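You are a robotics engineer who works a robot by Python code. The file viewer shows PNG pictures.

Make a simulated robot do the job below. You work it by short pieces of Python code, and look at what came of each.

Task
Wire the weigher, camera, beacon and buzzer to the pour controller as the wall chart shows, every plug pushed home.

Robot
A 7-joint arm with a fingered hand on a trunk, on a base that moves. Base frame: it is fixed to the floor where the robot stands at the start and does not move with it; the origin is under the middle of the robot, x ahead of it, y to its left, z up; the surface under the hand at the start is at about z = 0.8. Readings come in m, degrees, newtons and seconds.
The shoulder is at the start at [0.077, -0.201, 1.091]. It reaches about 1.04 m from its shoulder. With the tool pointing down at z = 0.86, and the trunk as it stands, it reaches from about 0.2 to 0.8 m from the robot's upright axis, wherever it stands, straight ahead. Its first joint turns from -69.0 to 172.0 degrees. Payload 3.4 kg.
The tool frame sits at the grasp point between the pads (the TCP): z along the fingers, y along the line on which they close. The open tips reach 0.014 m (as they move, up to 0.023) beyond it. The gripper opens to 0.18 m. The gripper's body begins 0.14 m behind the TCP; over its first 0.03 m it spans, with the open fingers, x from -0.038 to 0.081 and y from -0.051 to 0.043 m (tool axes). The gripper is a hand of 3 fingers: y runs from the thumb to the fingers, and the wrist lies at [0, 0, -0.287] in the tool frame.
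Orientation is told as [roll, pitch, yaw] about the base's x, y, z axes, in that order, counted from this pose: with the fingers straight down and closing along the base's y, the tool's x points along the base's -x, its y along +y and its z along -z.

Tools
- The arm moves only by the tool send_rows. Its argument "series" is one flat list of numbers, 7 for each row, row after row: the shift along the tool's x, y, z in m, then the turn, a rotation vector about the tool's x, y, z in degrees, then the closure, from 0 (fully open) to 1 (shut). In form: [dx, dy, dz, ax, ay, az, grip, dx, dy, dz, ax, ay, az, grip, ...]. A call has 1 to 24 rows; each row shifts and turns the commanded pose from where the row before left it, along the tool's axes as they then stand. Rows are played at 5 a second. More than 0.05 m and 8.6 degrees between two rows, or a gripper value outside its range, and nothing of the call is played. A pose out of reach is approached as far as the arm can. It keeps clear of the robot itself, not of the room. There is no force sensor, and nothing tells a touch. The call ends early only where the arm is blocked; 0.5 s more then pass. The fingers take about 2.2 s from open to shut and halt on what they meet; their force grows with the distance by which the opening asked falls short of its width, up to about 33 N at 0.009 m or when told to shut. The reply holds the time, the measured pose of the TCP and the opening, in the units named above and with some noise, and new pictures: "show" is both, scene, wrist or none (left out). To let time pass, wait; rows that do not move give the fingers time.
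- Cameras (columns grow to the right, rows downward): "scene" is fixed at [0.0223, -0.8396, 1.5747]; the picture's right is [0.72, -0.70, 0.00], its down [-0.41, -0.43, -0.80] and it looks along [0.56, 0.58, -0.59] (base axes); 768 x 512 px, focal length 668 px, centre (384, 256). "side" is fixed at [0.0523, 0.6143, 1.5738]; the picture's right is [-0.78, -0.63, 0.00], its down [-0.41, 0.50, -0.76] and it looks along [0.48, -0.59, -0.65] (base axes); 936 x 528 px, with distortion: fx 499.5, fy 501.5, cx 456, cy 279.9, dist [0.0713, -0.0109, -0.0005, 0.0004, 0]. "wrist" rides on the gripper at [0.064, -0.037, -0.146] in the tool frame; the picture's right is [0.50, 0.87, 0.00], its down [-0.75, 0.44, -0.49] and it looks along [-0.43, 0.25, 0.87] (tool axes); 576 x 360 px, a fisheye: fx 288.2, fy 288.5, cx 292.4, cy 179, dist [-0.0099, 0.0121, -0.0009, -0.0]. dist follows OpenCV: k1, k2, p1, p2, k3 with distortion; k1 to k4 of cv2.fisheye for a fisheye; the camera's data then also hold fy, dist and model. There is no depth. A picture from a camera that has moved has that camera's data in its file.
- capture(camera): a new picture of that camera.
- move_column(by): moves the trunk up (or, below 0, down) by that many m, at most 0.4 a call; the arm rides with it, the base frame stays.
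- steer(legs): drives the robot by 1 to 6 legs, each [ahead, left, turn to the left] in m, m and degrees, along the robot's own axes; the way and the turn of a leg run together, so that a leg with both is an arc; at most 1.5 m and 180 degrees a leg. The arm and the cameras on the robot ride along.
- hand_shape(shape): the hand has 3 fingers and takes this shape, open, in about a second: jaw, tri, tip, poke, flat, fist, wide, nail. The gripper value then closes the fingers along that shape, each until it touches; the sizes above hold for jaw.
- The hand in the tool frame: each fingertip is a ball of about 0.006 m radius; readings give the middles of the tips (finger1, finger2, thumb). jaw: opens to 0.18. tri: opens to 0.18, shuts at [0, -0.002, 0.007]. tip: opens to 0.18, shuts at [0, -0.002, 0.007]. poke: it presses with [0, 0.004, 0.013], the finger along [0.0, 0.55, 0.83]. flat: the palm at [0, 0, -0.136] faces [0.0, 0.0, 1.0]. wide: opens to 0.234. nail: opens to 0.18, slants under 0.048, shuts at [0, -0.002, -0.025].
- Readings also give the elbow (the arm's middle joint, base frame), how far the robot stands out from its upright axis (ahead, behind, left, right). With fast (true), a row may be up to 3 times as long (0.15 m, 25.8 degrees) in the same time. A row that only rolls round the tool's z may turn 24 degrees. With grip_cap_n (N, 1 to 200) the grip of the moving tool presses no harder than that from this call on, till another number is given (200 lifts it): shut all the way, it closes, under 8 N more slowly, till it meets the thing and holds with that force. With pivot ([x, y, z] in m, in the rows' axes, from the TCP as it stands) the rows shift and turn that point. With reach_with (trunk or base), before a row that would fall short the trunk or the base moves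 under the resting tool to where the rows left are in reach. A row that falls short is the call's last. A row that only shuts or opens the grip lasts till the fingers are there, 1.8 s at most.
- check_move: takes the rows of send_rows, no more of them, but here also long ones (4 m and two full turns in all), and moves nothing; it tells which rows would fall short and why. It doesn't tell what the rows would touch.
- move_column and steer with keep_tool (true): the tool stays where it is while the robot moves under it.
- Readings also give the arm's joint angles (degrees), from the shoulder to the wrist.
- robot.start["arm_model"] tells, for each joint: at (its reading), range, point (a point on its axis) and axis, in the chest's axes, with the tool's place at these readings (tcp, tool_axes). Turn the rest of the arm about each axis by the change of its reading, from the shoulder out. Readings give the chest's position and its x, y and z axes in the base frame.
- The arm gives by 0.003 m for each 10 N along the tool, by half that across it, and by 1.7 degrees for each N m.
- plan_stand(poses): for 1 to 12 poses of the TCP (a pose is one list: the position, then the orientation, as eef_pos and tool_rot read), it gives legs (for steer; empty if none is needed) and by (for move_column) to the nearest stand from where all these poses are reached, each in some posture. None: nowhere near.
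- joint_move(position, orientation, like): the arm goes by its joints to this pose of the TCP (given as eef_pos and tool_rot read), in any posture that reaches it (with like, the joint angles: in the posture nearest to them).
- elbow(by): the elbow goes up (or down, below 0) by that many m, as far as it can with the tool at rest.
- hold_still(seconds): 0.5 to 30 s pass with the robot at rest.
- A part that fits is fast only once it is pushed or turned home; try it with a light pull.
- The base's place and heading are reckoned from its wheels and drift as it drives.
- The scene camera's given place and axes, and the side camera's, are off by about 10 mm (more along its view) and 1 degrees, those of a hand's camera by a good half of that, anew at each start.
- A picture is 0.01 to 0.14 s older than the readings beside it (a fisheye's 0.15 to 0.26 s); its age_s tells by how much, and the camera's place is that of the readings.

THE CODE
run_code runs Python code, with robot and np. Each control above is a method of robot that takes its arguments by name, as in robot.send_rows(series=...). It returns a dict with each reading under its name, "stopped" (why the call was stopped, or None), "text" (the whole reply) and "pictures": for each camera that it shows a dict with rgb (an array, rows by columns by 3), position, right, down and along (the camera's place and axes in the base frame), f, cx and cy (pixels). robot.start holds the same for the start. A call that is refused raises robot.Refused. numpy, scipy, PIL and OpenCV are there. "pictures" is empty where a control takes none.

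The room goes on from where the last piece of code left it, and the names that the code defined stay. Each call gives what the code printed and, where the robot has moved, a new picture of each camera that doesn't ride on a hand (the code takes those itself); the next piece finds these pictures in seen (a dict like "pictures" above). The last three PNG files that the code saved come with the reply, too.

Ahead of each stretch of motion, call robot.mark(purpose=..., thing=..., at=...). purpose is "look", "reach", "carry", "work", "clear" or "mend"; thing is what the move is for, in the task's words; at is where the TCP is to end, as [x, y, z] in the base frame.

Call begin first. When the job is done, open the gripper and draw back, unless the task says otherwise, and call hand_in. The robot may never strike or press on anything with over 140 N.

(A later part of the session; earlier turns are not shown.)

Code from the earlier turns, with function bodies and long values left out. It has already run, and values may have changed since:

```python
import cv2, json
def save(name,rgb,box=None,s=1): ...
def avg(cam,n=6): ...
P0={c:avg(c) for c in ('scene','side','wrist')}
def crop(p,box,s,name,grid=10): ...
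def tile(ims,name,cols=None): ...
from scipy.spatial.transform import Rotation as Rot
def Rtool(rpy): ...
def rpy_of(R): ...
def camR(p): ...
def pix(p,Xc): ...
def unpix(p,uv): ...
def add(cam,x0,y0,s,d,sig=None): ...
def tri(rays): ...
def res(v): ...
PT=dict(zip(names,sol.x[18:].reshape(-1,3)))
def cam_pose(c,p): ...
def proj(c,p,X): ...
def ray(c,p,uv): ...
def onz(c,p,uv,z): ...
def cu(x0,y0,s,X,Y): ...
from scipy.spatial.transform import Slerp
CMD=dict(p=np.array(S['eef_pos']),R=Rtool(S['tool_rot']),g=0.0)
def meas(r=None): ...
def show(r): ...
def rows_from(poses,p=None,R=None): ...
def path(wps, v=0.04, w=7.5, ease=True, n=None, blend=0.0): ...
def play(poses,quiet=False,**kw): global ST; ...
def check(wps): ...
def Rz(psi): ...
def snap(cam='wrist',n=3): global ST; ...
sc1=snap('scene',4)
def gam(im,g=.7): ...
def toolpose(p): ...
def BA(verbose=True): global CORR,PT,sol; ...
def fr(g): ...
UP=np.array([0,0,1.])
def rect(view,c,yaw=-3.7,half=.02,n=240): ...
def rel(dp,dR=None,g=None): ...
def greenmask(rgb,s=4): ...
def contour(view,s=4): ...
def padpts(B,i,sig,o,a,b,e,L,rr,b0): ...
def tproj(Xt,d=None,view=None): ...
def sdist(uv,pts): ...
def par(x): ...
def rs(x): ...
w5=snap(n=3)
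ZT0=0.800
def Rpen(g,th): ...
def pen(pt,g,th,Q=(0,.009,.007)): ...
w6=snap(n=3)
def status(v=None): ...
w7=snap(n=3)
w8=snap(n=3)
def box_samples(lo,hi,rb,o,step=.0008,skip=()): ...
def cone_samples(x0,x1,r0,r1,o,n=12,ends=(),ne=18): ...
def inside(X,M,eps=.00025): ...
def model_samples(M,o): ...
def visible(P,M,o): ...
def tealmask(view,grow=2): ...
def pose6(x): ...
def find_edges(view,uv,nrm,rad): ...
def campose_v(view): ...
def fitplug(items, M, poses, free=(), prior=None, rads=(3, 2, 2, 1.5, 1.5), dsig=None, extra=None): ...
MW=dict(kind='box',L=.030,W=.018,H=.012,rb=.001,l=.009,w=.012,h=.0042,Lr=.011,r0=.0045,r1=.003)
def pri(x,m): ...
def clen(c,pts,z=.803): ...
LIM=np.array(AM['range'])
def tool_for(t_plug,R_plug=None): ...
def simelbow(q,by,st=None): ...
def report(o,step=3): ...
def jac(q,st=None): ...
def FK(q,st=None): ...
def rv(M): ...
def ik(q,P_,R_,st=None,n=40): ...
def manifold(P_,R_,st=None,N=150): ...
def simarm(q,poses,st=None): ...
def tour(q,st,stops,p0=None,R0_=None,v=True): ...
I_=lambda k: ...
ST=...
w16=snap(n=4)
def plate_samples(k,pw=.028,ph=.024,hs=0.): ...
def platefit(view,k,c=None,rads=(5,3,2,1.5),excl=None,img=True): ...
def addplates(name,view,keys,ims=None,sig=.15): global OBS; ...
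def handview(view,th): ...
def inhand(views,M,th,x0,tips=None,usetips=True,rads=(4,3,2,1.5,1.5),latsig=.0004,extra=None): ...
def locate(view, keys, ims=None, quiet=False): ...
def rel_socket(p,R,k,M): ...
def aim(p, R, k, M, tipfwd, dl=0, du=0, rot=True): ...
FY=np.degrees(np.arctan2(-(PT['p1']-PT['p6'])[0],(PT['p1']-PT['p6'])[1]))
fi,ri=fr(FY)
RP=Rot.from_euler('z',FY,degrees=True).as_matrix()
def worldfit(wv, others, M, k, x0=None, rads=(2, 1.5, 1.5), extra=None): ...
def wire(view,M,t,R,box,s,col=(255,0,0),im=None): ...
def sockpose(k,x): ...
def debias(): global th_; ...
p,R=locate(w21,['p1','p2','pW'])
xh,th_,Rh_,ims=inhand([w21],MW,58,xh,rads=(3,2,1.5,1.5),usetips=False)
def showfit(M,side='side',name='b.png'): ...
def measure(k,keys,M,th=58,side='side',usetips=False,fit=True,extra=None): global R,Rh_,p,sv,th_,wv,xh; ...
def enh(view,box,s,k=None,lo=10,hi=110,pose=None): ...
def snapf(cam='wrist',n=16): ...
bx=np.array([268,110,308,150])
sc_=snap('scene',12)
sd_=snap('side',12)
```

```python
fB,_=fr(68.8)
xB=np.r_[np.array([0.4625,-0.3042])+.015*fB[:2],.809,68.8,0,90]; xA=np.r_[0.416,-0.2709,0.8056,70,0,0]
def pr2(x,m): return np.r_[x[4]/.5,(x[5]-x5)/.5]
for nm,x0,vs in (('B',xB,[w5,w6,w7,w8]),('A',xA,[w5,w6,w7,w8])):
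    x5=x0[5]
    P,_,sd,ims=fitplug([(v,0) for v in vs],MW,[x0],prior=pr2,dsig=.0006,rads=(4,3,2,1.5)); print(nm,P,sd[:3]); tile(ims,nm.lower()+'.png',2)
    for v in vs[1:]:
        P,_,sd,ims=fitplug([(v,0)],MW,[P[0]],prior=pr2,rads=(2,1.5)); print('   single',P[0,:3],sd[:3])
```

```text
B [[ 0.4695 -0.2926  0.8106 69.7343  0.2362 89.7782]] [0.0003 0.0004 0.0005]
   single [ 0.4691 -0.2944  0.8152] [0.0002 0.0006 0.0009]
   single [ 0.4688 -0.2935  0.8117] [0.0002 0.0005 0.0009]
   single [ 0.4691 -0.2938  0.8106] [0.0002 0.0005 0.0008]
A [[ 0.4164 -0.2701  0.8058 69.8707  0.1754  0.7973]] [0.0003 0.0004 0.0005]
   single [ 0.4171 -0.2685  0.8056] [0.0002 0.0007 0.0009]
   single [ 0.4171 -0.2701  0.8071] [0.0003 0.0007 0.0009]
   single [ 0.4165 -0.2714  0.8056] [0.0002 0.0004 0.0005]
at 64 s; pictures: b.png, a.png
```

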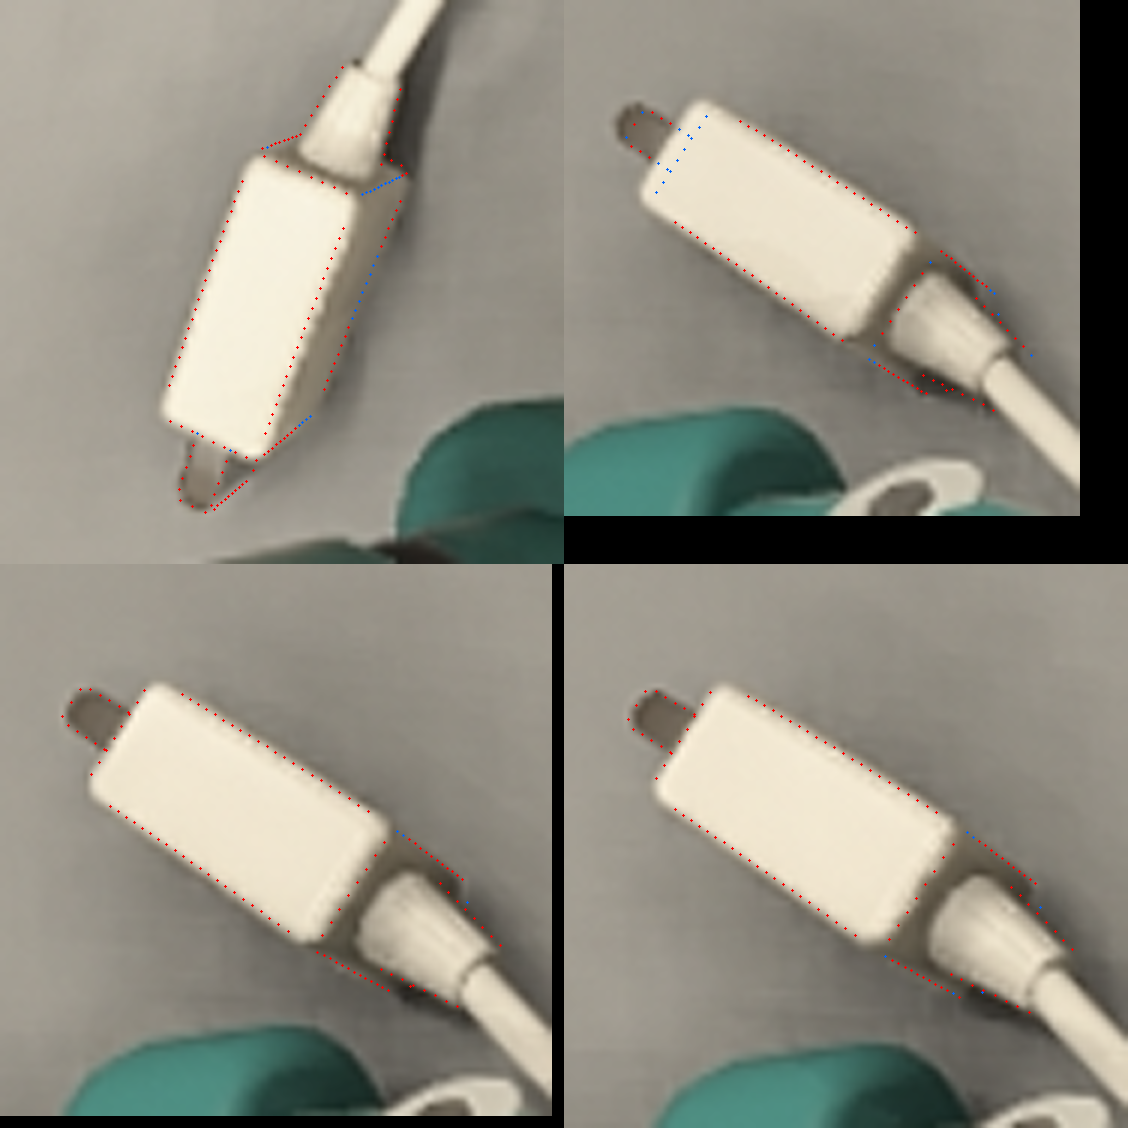

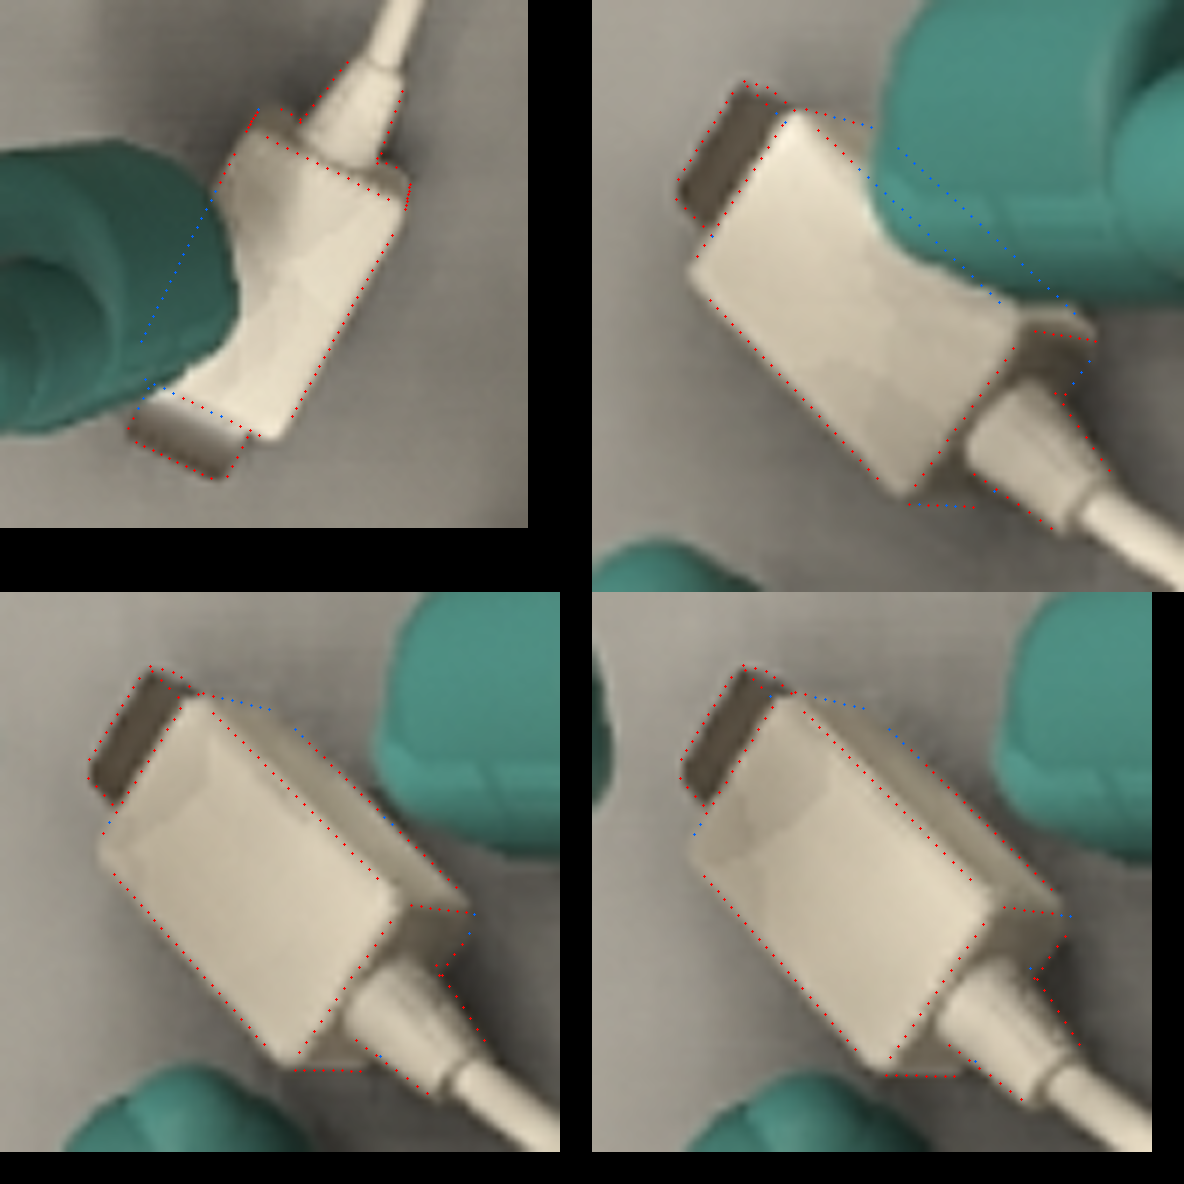

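```python
r=play([rel(.0013*fi),rel(.0026*fi),rel(.004*fi),rel(.005*fi),rel(.005*fi),rel(.005*fi)])
measure('p1',['p1','p2','pW'],MW); tile([enh(wv,bx+8,15,'p1'),enh(wv,bx+8,15)],'a.png')
```

```text
t 65.3 pos [0.7002, -0.081, 0.8525] rot [-44.2, 5.5, 87.4] w 0.0214 stop None
  tips [[0.0125, 0.0053, 0.0054], [-0.0109, 0.0013, 0.0041], [0.0, -0.0006, -0.0001]] q [99.3, 34.9, -85.3, 108.3, -134.4, 87.1, 73.3]
  err mm [-5.0988  2.1276  1.5918] deg [-0.02  0.27  0.12]
  FK [ 0.6993 -0.0778  0.8575] [-44.4    5.71  87.28] elbow [0.414, -0.3937, 1.0832]
  cam-tool [ 0.7013 -0.0805  0.8522] [-44.34   5.65  87.29]
  true-cmd [-4.5  1.8  1.4]
in hand [ 7.15 -3.16 -3.07] [ -3.4 -28.7   6.9] sd [0.74 0.57 1.25] [0.7 1.3 1.1]
 balls in plug frame [[-6.3, -9.7, -0.3], [-4.6, 14.0, 0.6], [-4.5, 3.5, 6.2]]
  tip in socket frame (fwd,left,up) mm [ 2.33 -1.14  5.19] yaw,pitch,roll [ -0.5 -15.3   0.2]
at 65 s; pictures: scene, side, b.png, a.png
```

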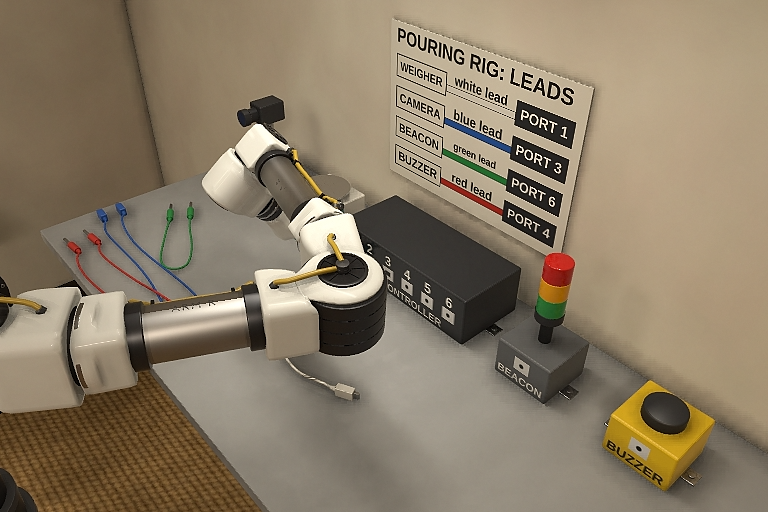

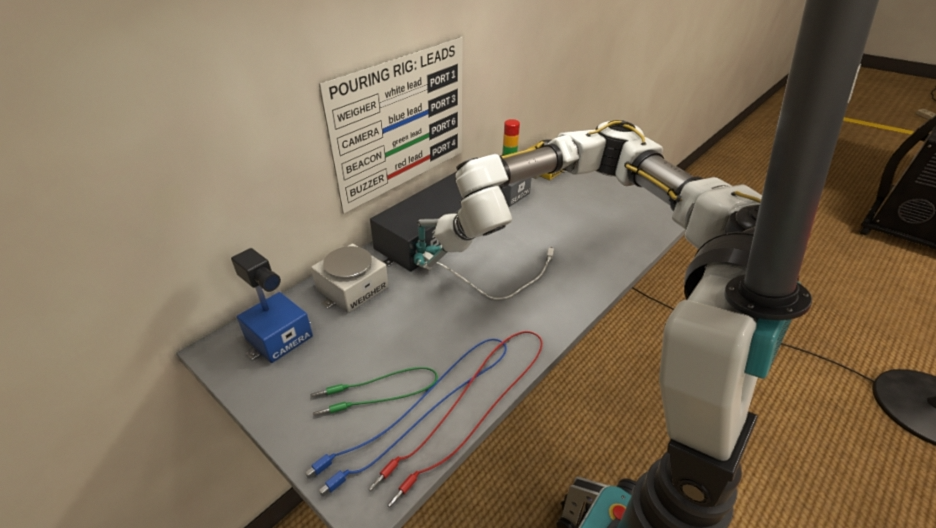

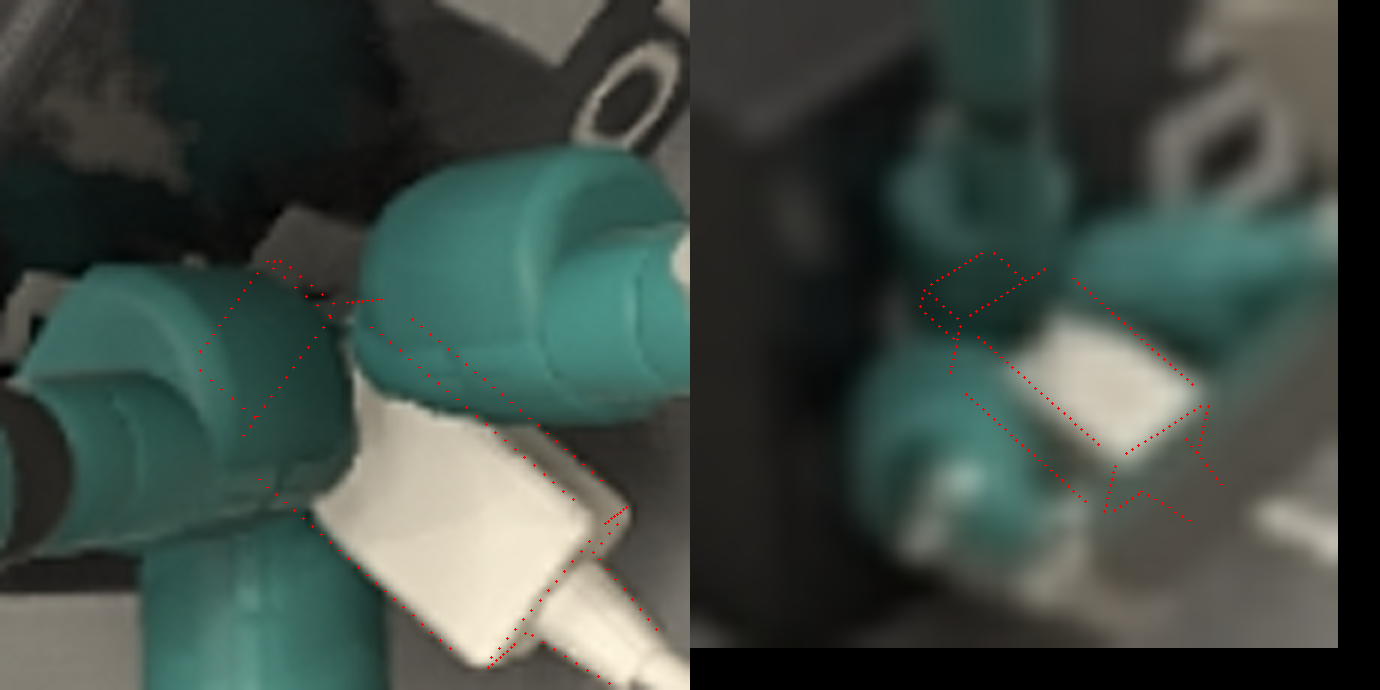

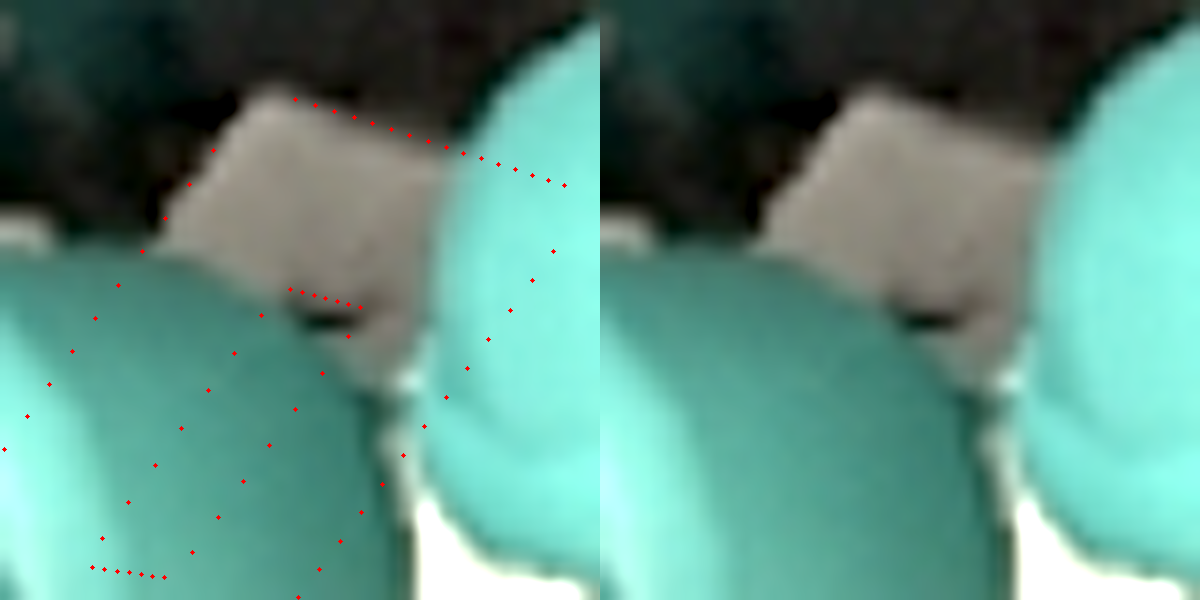

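```python
robot.mark(purpose='mend',thing='white lead plug',at=list(CMD['p']-.006*fi))
r=play([rel(-.002*fi),rel(-.004*fi),rel(-.0062*fi),rel(-.0062*fi),rel(-.0062*fi)],grip_cap_n=9)
xh=np.r_[.009,-.002,-.006,-1,-22,6]
measure('p1',['p1','p2','pW'],MW); tile([enh(wv,bx+6,15,'p1'),enh(wv,bx+6,15)],'a.png')
```

```text
t 66.6 pos [0.6991, -0.0817, 0.854] rot [-44.5, 5.5, 87.3] w 0.0217 stop None
  tips [[0.0124, 0.0039, 0.005], [-0.0112, 0.0015, 0.0051], [-0.0004, -0.0053, 0.0027]] q [99.3, 35.2, -85.3, 109.3, -134.7, 87.5, 73.8]
  err mm [-0.0124  1.0178  3.0918] deg [-0.03 -0.03  0.05]
  FK [ 0.6957 -0.0786  0.8568] [-44.64   5.74  87.31] elbow [0.4099, -0.3981, 1.0825]
  cam-tool [ 0.6982 -0.082   0.8528] [-44.51   5.51  87.35]
  true-cmd [-0.2  0.9  1.9]
in hand [ 9.14 -2.57 -4.46] [ -3.  -23.    5.8] sd [0.64 0.52 1.01] [0.8 1.2 1.1]
 balls in plug frame [[-6.5, -10.0, 2.2], [-5.6, 13.7, 1.5], [-0.9, 3.6, 8.2]]
  tip in socket frame (fwd,left,up) mm [ 2.2  -1.36  2.93] yaw,pitch,roll [-0.8 -9.7 -0.5]
at 67 s; pictures: scene, side, b.png, a.png
```

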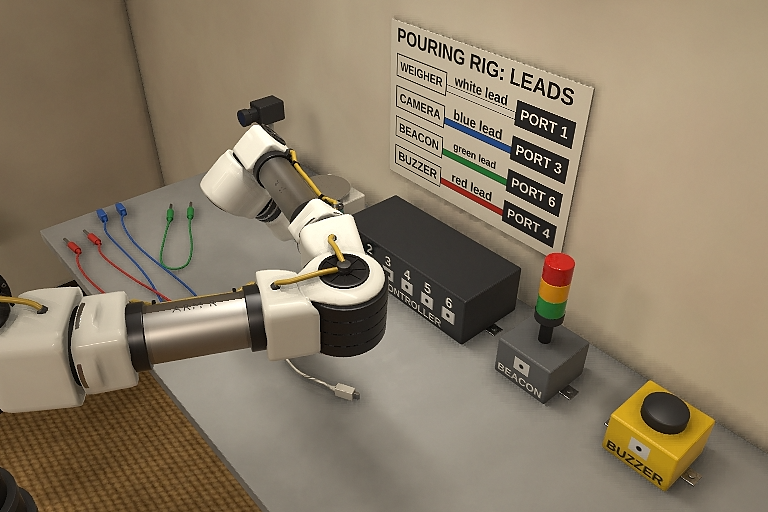

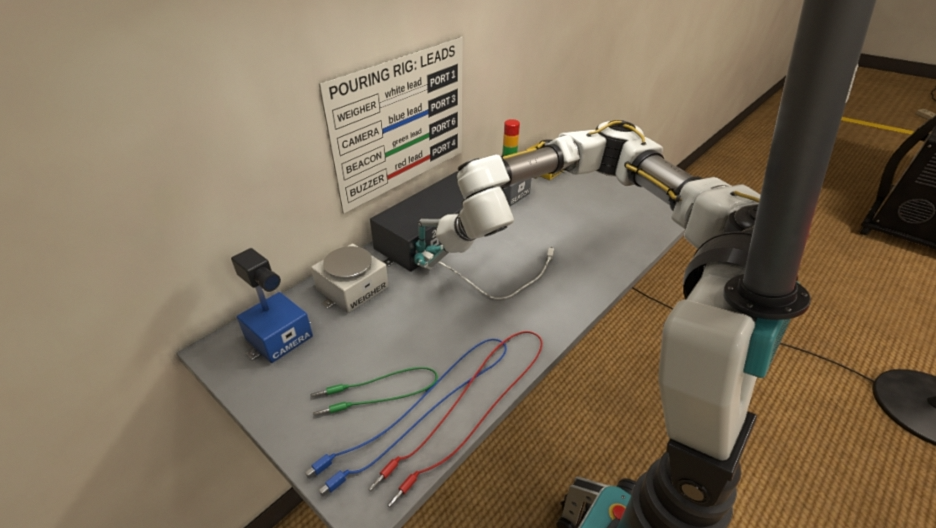

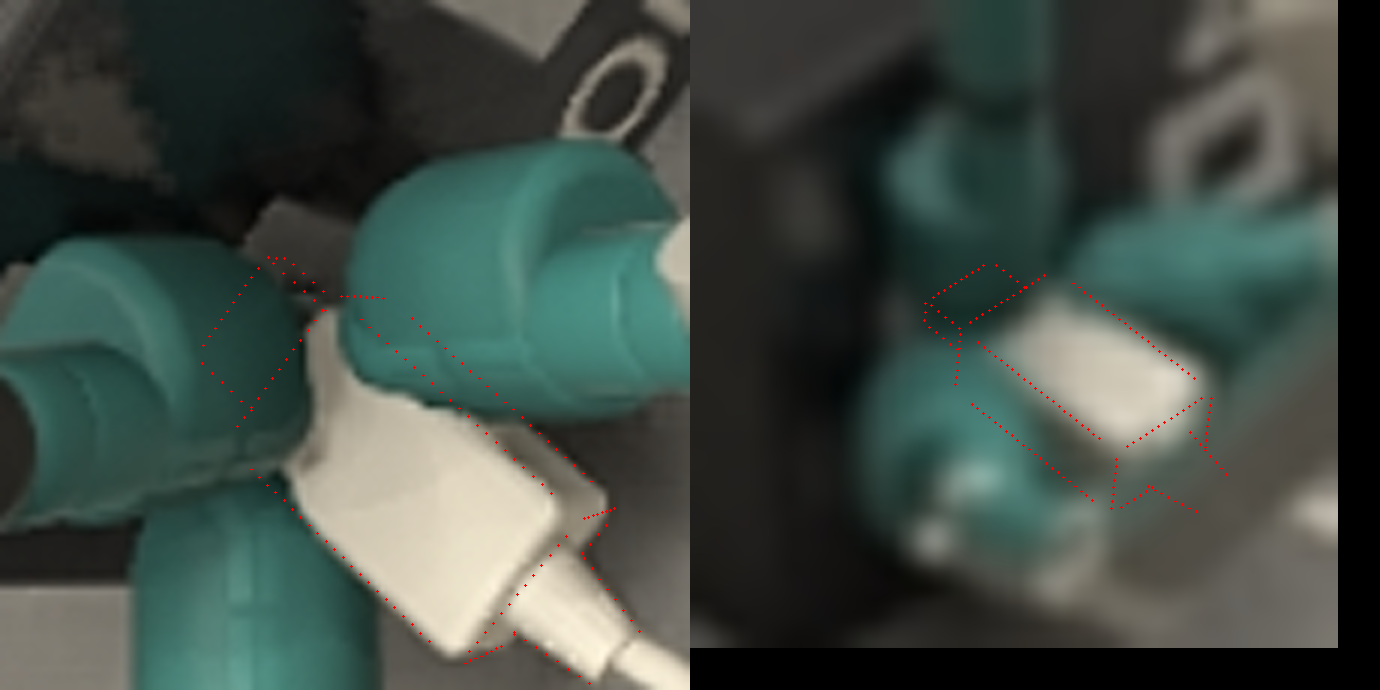

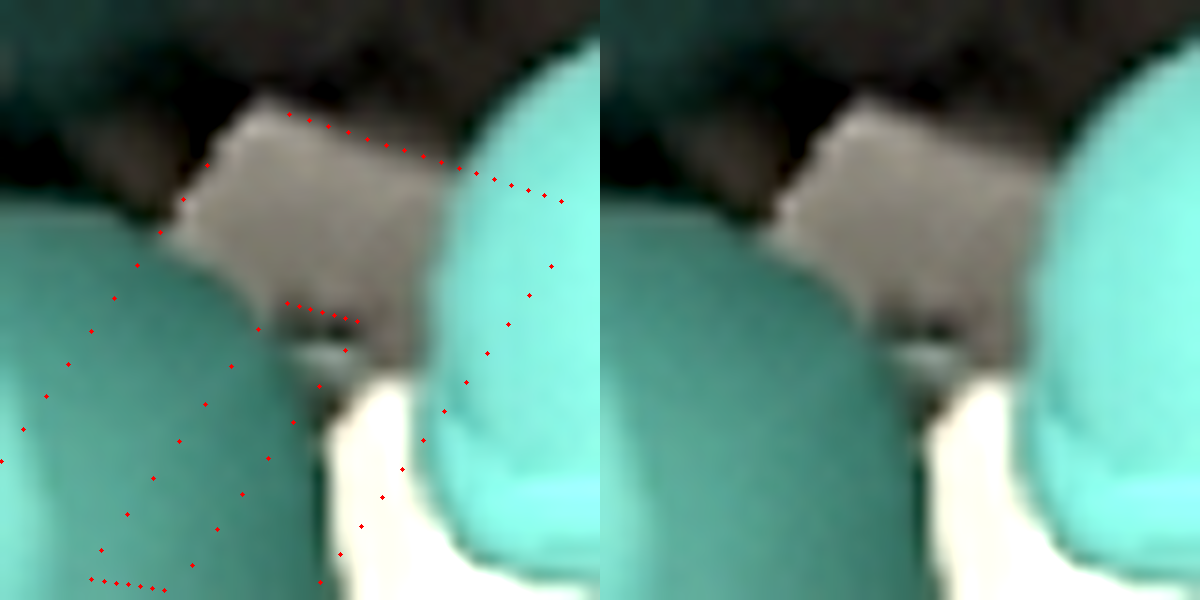

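```python
r=play([rel(-.0015*fi),rel(-.003*fi),rel(-.003*fi),rel(-.003*fi)])
measure('p1',['p1','p2','pW'],MW); tile([enh(wv,bx+4,15,'p1'),enh(wv,bx+4,15)],'a.png')
```

```text
t 67.8 pos [0.6953, -0.0795, 0.853] rot [-44.5, 5.5, 87.3] w 0.0175 stop None
  tips [[0.012, 0.003, 0.0056], [-0.0112, 0.0015, 0.0051], [-0.0003, -0.0038, 0.0029]] q [99.2, 35.1, -85.3, 109.7, -134.7, 87.9, 74.2]
  err mm [-0.819   3.0195  2.0918] deg [-0.03 -0.03  0.05]
  FK [ 0.6923 -0.0775  0.8557] [-44.52   5.74  87.25] elbow [0.4121, -0.3947, 1.0814]
  cam-tool [ 0.6959 -0.0798  0.8529] [-44.39   5.4   87.22]
  true-cmd [-0.2  1.9  0.8]
in hand [10.23 -1.42 -6.63] [  0.2 -18.2   4.4] sd [0.74 0.6  1.29] [0.7 1.  1. ]
 balls in plug frame [[-6.4, -10.3, 4.1], [-5.5, 13.0, 3.6], [-2.9, 2.5, 9.5]]
  tip in socket frame (fwd,left,up) mm [-0.2   0.91 -1.44] yaw,pitch,roll [ 1.7 -4.6 -1. ]
at 68 s; pictures: scene, side, b.png, a.png
```

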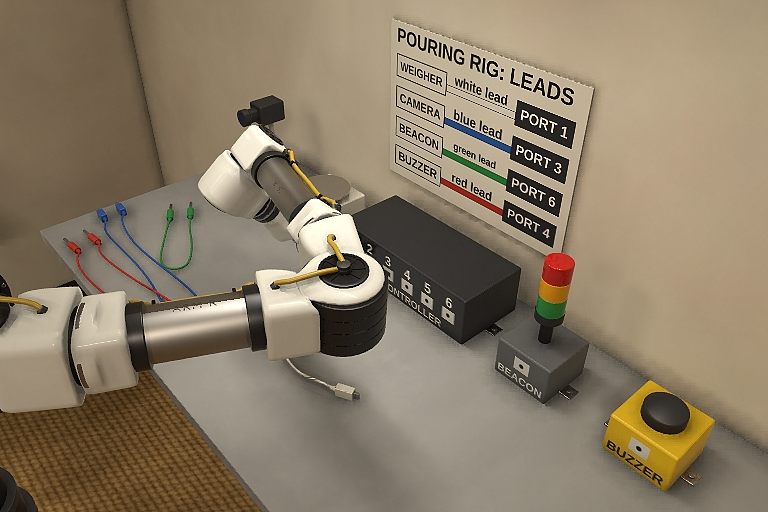

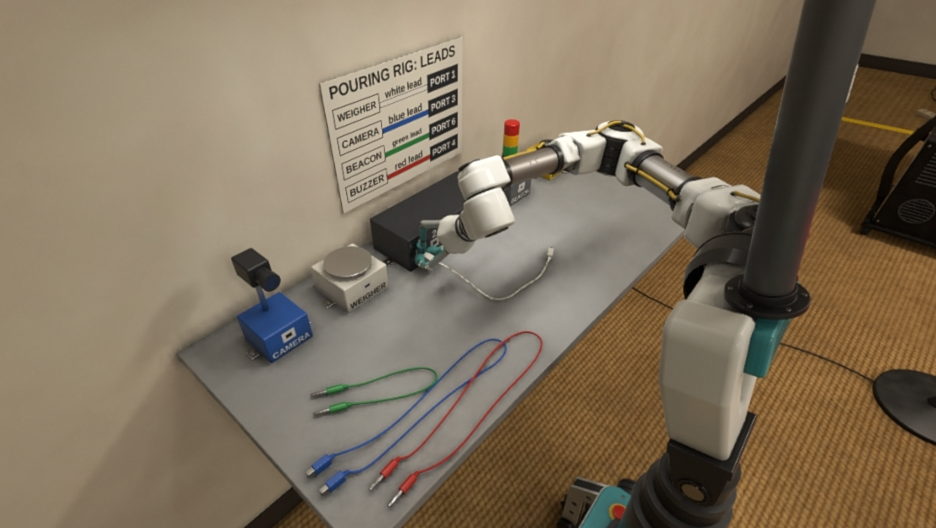

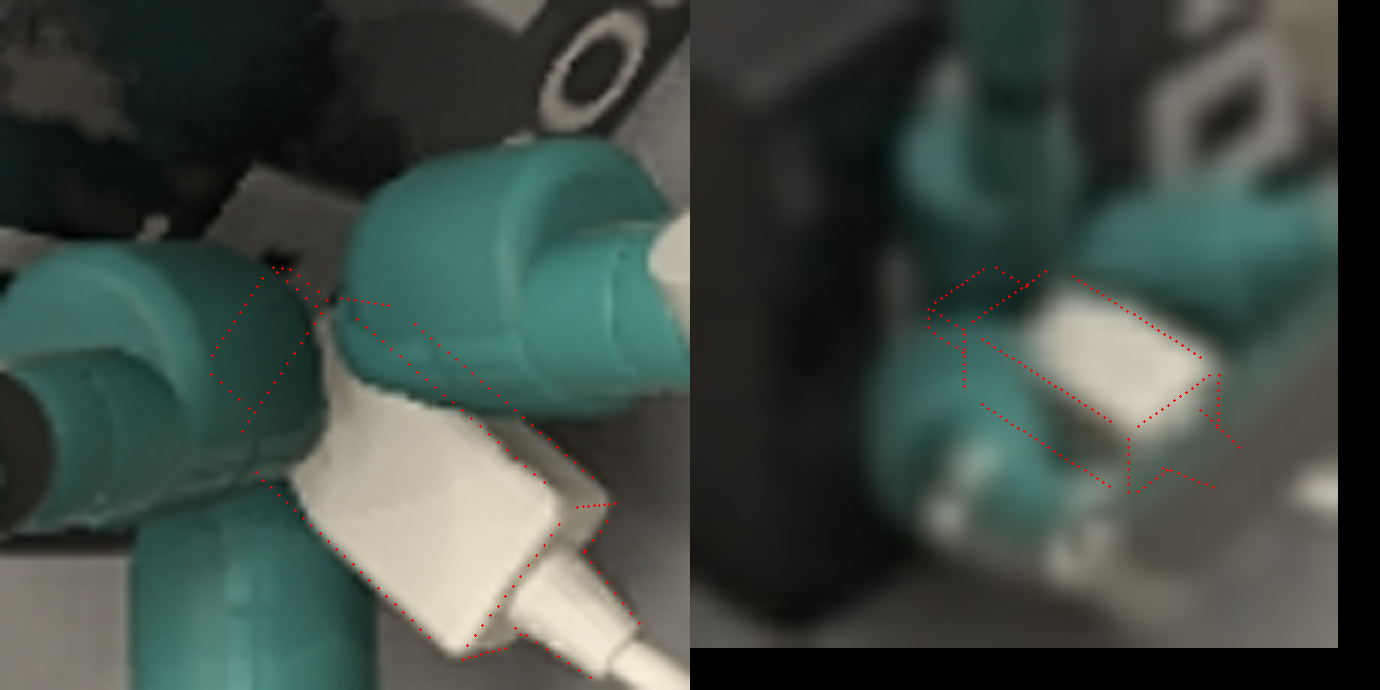

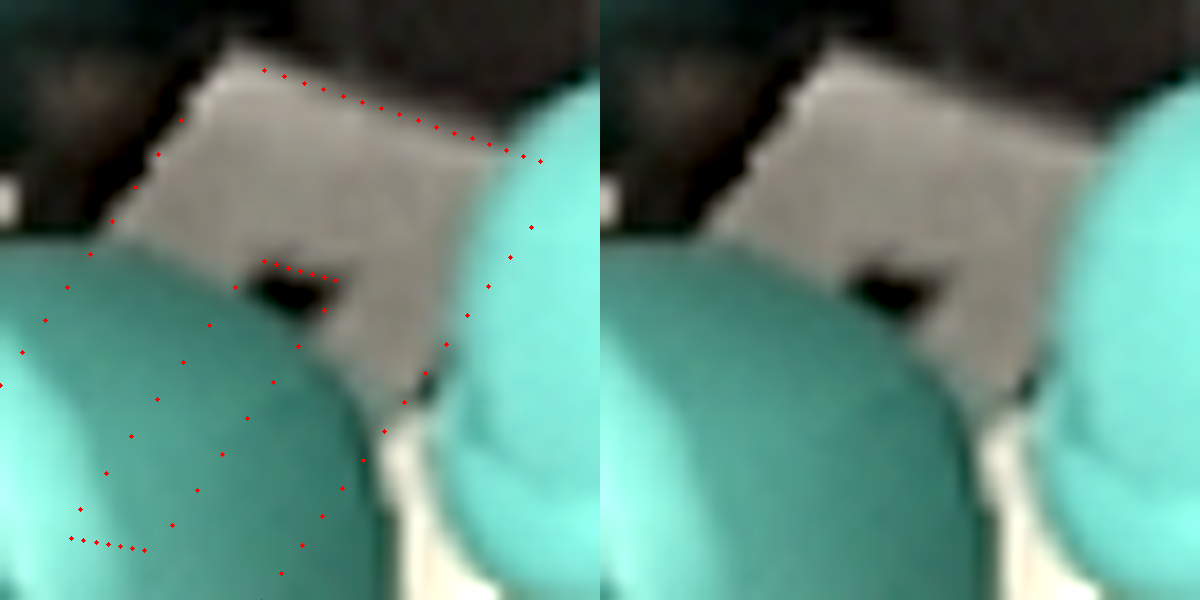

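```python
t_now=p+R@th_; print(t_now)
goal=np.array([0.555,-0.085,ZT0+.0068])
Rn=RP@Rh_.T; pn=goal-Rn@th_; end=(CMD['p']+pn-p,Rn@R.T@CMD['R'],CMD['g'])
ps=path([rel(-.03*fi),(end[0]+[.01,0,.018],end[1],CMD['g']),end],v=.016,w=3,blend=1.5); report(simarm(ST['joint angles'],ps))
robot.mark(purpose='mend',thing='white lead plug (lay it down to grip anew)',at=list(end[0]))
r=play(ps); status()
w=snap(n=2); crop(w,(230,80,380,220),6,'a.png')
```

```text
[ 0.7031 -0.0839  0.8448]
  qmin [  95.   36.  -87.  110. -135.   87.   74.] qmax [  99.   38.  -85.  130. -132.  100.   90.] margin [71. 59. 60. 14. 29. 15. 82.]
  end [  95.   37.  -87.  130. -133.  100.   90.] elbow [ 0.4022 -0.4091  1.06  ] lowest [ 0.4022 -0.4091  1.06  ]
t 71.1 pos [0.5481, -0.0809, 0.8166] rot [-40.1, 4.6, 85.9] w 0.0171 stop None
  tips [[0.012, 0.003, 0.0056], [-0.011, -0.0008, 0.0047], [-0.0002, -0.0036, 0.0017]] q [95.9, 36.3, -86.6, 130.6, -133.0, 101.1, 91.3]
  err mm [-0.5864  2.7126  3.1319] deg [-0.09 -0.23 -0.07]
  FK [ 0.5463 -0.0797  0.8179] [-40.33   4.72  85.96] elbow [0.4062, -0.405, 1.0626]
at 71 s; pictures: scene, side, a.png
```

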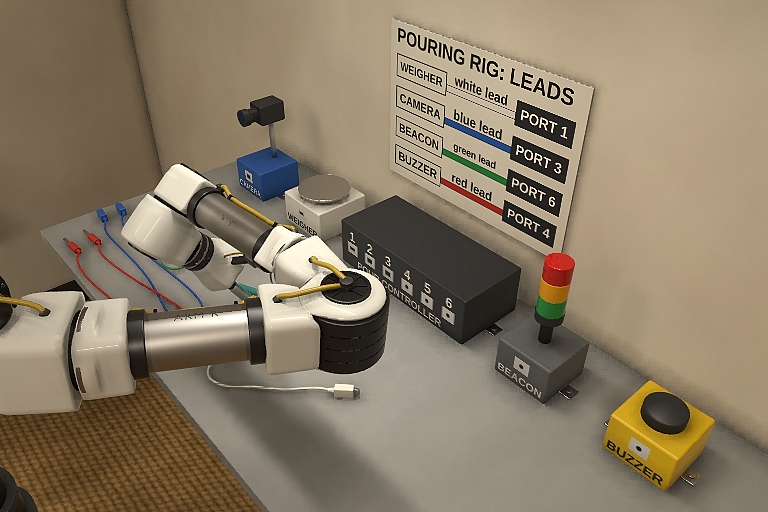

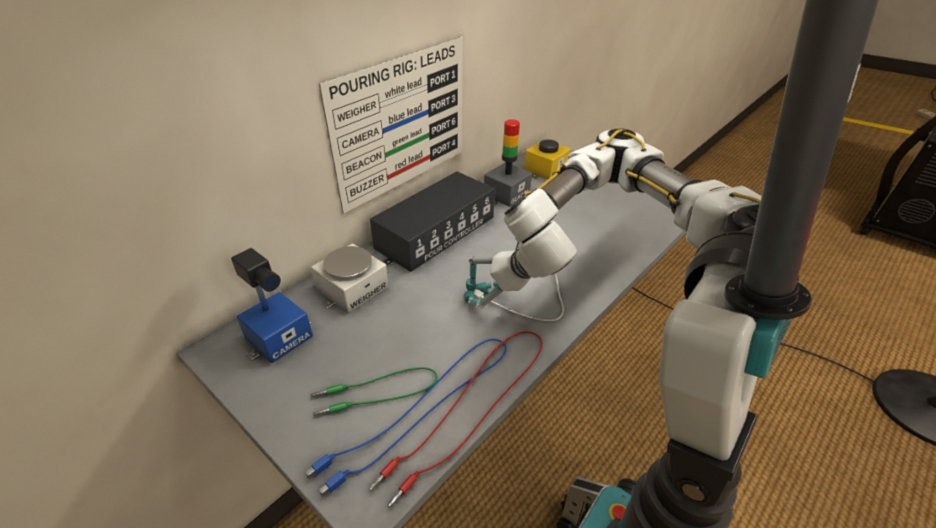

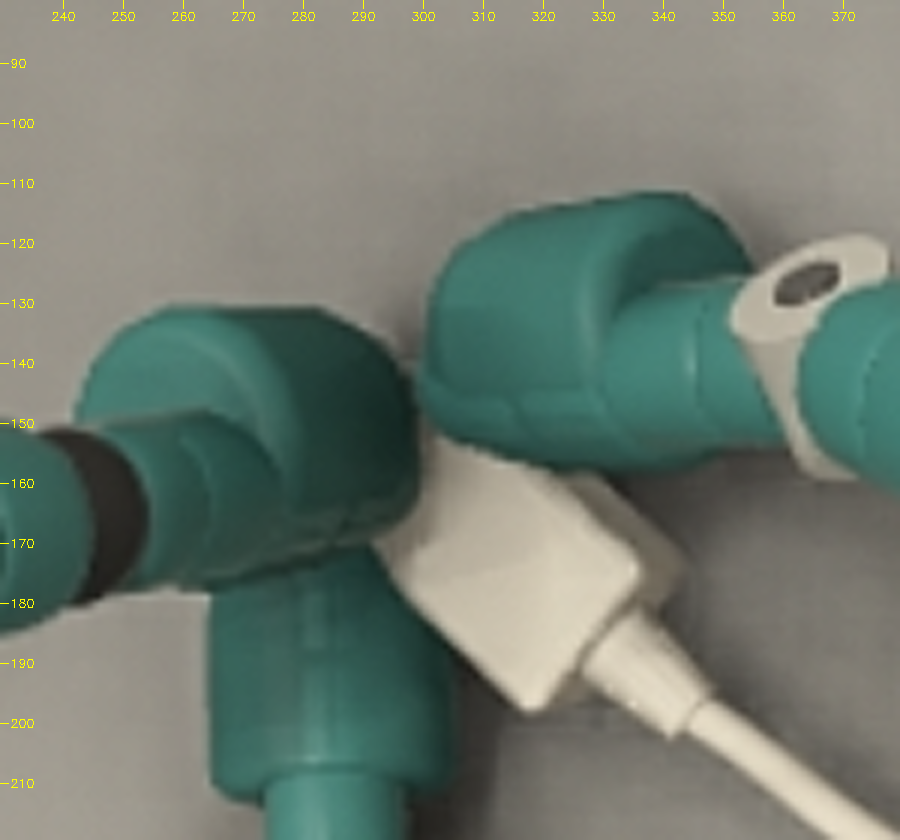

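```python
MJ=dict(kind='round',L=.030,W=.014,l=.029,w=.00635,Lr=.010,r0=.0047,r1=.003)
def tealmask(view,grow=None):
    grow=grow or (2 if view['cam']=='wrist' else 1)
    im=view['rgb'].astype(float); m=((im[...,1]-im[...,0])/(im[...,1]+10)>.12)&(im[...,2]>.74*im[...,1])&(im[...,2]<1.12*im[...,1])
    m=cv2.morphologyEx(m.astype(np.uint8),cv2.MORPH_OPEN,np.ones((3,3),np.uint8))
    return cv2.dilate(m,cv2.getStructuringElement(cv2.MORPH_ELLIPSE,(2*grow+1,2*grow+1)))>0
def init_round(tip,side_rear):
    r_=onz('side',P0['side'],cu(290,360,7,*side_rear),.807); t=PT[tip].copy(); d=t-r_; d[2]=0; d/=np.linalg.norm(d); return np.r_[(t-.029*d)[:2],.807,np.degrees(np.arctan2(d[1],d[0])),0,0]
X0s=[init_round('g1',(408,186)),init_round('g2',(432,310)),init_round('r1',(765,685)),init_round('r2',(895,787))]
def prr(x,m): return np.concatenate([[x[6*i+4]/.5,x[6*i+5]/.1,(x[6*i+2]-.8075)/.002] for i in range(4)])
RND,MJ2,sd,ims=fitplug([(P0[c],j) for j in range(4) for c in ('side','scene')],MJ,X0s,free=('L','W','l','w'),prior=prr,rads=(2,1.5,1.5),dsig=.0005)
print(RND,MJ2); tile([cv2.resize(i,(450,450)) for i in ims],'a.png',4)
```

```text
[[ 0.5988  0.3067  0.8084 56.1867 -0.5193 -0.    ]
 [ 0.5635  0.3295  0.8084 56.5689 -0.3742 -0.    ]
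 [ 0.3994  0.3584  0.8083 90.7449 -0.2155 -0.    ]
 [ 0.3581  0.3579  0.8078 90.9356 -0.187  -0.    ]] {'kind': 'round', 'L': np.float64(0.029349517323098557), 'W': np.float64(0.013682410548524303), 'l': np.float64(0.02890445015629377), 'w': np.float64(0.00427279388758536), 'Lr': 0.01, 'r0': 0.0047, 'r1': 0.003}
at 71 s; pictures: a.png
```

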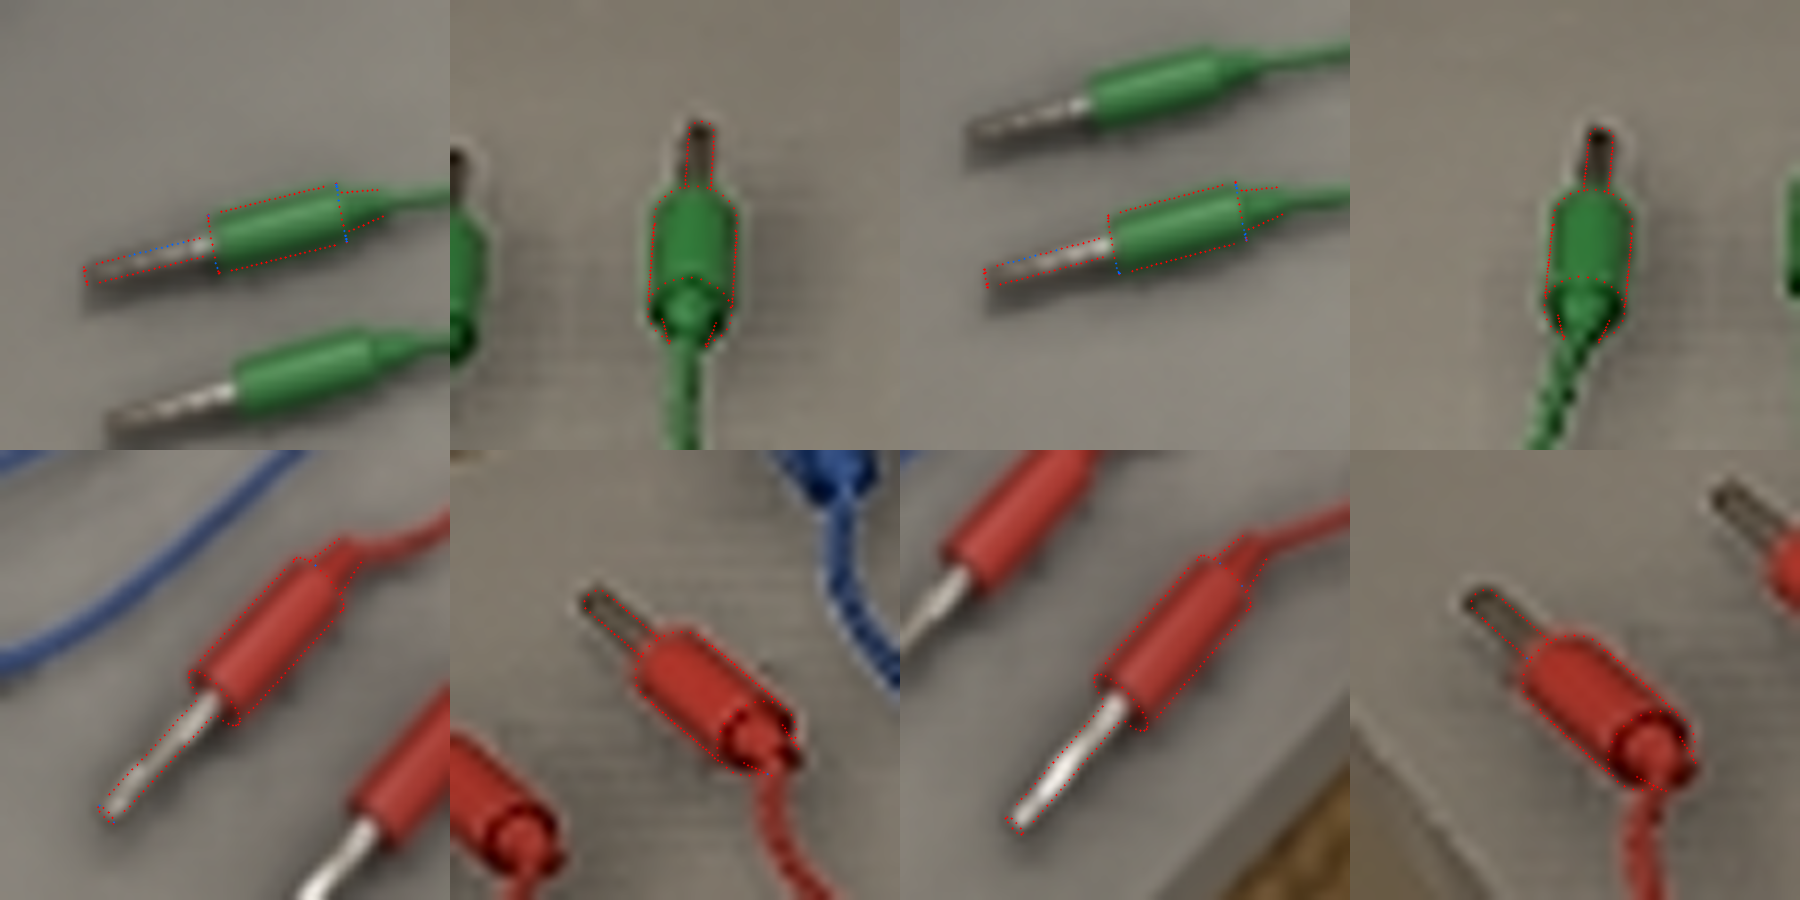

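```python
def slerp(Ra,Rb,t): return Slerp([0,1],Rot.from_matrix([Ra,Rb]))(t).as_matrix()
def simrep(ps,q=None,label=''):
    o=simarm(ST['joint angles'] if q is None else q,ps); Q=np.array([a[0] for a in o]); E=np.array([a[1][3] for a in o]); m=np.minimum(Q-LIM[:,0],LIM[:,1]-Q).min(0)
    ov=E[E[:,0]>.15]; print(label,len(ps),'rows end',Q[-1].round(),'elb',E[-1].round(2),'low',ov[:,2].min().round(2) if len(ov) else None,'marg',m.round(),'err',round(max(a[2] for a in o),3),'dq',np.abs(np.diff(Q,axis=0)).max().round() if len(Q)>1 else 0); return Q[-1]
class at:
    def __init__(s,pose): s.pose=pose
    def __enter__(s): s.sv=dict(CMD); CMD.update(p=s.pose[0],R=s.pose[1],g=s.pose[2])
    def __exit__(s,*a): CMD.update(s.sv)
g=RND[0,3]; f,rt=fr(g); gp=np.r_[RND[0,:2],ZT0]-.022*f
hp,hR=pen(gp+.03*UP-.006*f,g,56,Q=(0,.0075,.007))
ps=[rel([0,0,-.0015]),rel([0,0,-.0015],g=.82)]
with at(ps[-1]):
    up=rel([-.004,0,.03]); mid=((up[0]+hp)/2+[0,0,.035],slerp(CMD['R'],hR,.5),.82)
    ps2=path([up,mid,(hp,hR,.82)],v=.035,w=6,blend=1.2)
q=simrep(ps2)
with at(ps2[-1]):
    e=(*pen(PT['pB']-.085*fi,FY,52),.9); m1=(np.array([.62,.1,.885]),Rpen(35,55),.9); m2=(np.array([.615,-.3,.885]),Rpen(5,53),.9)
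    q2=simrep(path([m1,m2,e],v=.035,w=6,blend=3),q)
print(check(ps2[:24]))
```

```text
14 rows end [  94.   15.  -89.  103. -134.   45.   47.] elb [ 0.45 -0.27  1.04] low 1.04 marg [71. 38. 58. 13. 27. 14. 82.] err 0.0 dq 7.0
 25 rows end [  93.  100.  -88.  115. -116.   37.   32.] elb [ 0.04 -0.59  1.1 ] low 1.04 marg [ 73.  40.  58.  12.  26.  52. 110.] err 0.0 dq 5.0
every row is in reach
fingertips at the last pose, as now bent (base frame): [[0.594, 0.28, 0.836], [0.576, 0.294, 0.84], [0.584, 0.287, 0.844]]
at 71 s; pictures: scene, side
```

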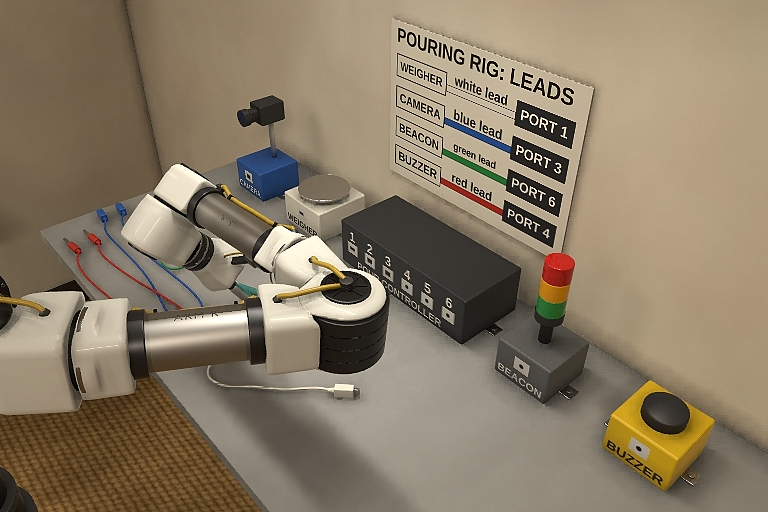

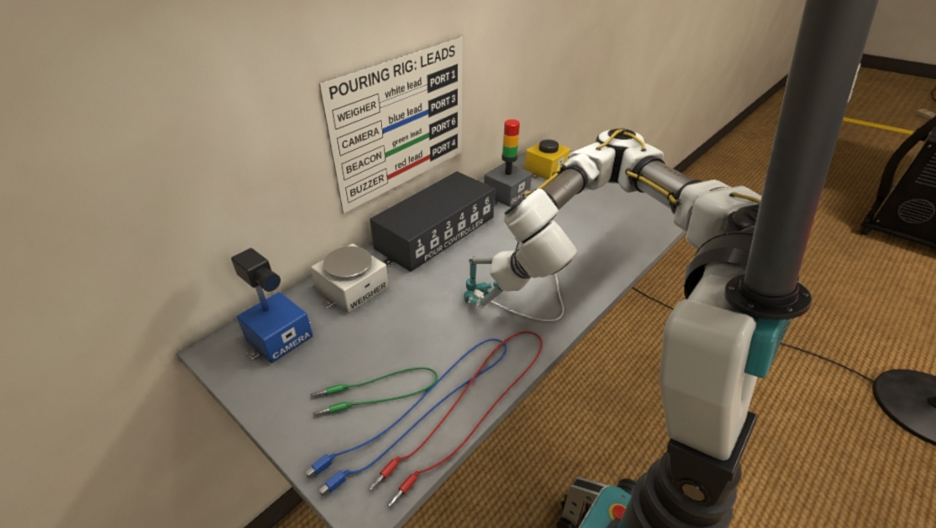

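```python
robot.mark(purpose='clear',thing='white lead plug',at=list(CMD['p']+[0,0,.03]))
r=play([rel([0,0,0],g=.82)],quiet=True)
robot.mark(purpose='reach',thing='green lead plug',at=list(hp))
up=rel([-.004,0,.03]); r=play(path([up,mid,(hp,hR,.82)],v=.035,w=6,blend=1.2))
wg=snap(n=4); status(wg)
def tablefit(view,M,x0,z,rads=(5,3,2,1.5),free=(),others=(),roll=0):
    def pr(x,m): return np.r_[x[4]/.4,(x[5]-roll)/(.4 if M['kind']=='box' else .1),(x[2]-z)/.0006]
    P,M2,sd,ims=fitplug([(view,0)]+[(o,0) for o in others],M,[x0],prior=pr,rads=rads,free=free); print('  plug',P[0],{k:round(M2[k]*1e3,2) for k in free}); return P[0],ims
xg,ims=tablefit(wg,MJ,RND[0]*[1,1,0,1,0,0]+[0,0,.807,0,0,0],.807,free=('L','W','l','w')); tile(ims+[crop(wg,(230,70,400,220),5,None)],'a.png')
```

```text
t 76.2 pos [0.581, 0.2849, 0.8439] rot [-55.8, -0.1, 146.0] w 0.0334 stop None
  tips [[0.0193, 0.0122, 0.0066], [-0.019, 0.0121, 0.0061], [0.0005, -0.0221, 0.0067]] q [94.0, 14.6, -88.9, 103.2, -134.7, 46.4, 47.8]
  err mm [-1.2889  2.769   3.7679] deg [-0.11  0.19 -0.19]
  FK [0.5784 0.2875 0.844 ] [-55.8    0.12 146.04] elbow [0.4562, -0.2684, 1.0468]
  cam-tool [0.5806 0.2836 0.8425] [-55.95  -0.07 146.03]
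  plug [ 0.5985  0.3063  0.807  56.8275 -0.0709  0.    ] {'L': np.float64(30.25), 'W': np.float64(13.28), 'l': np.float64(28.03), 'w': np.float64(6.14)}
at 76 s; pictures: scene, side, a.png
```

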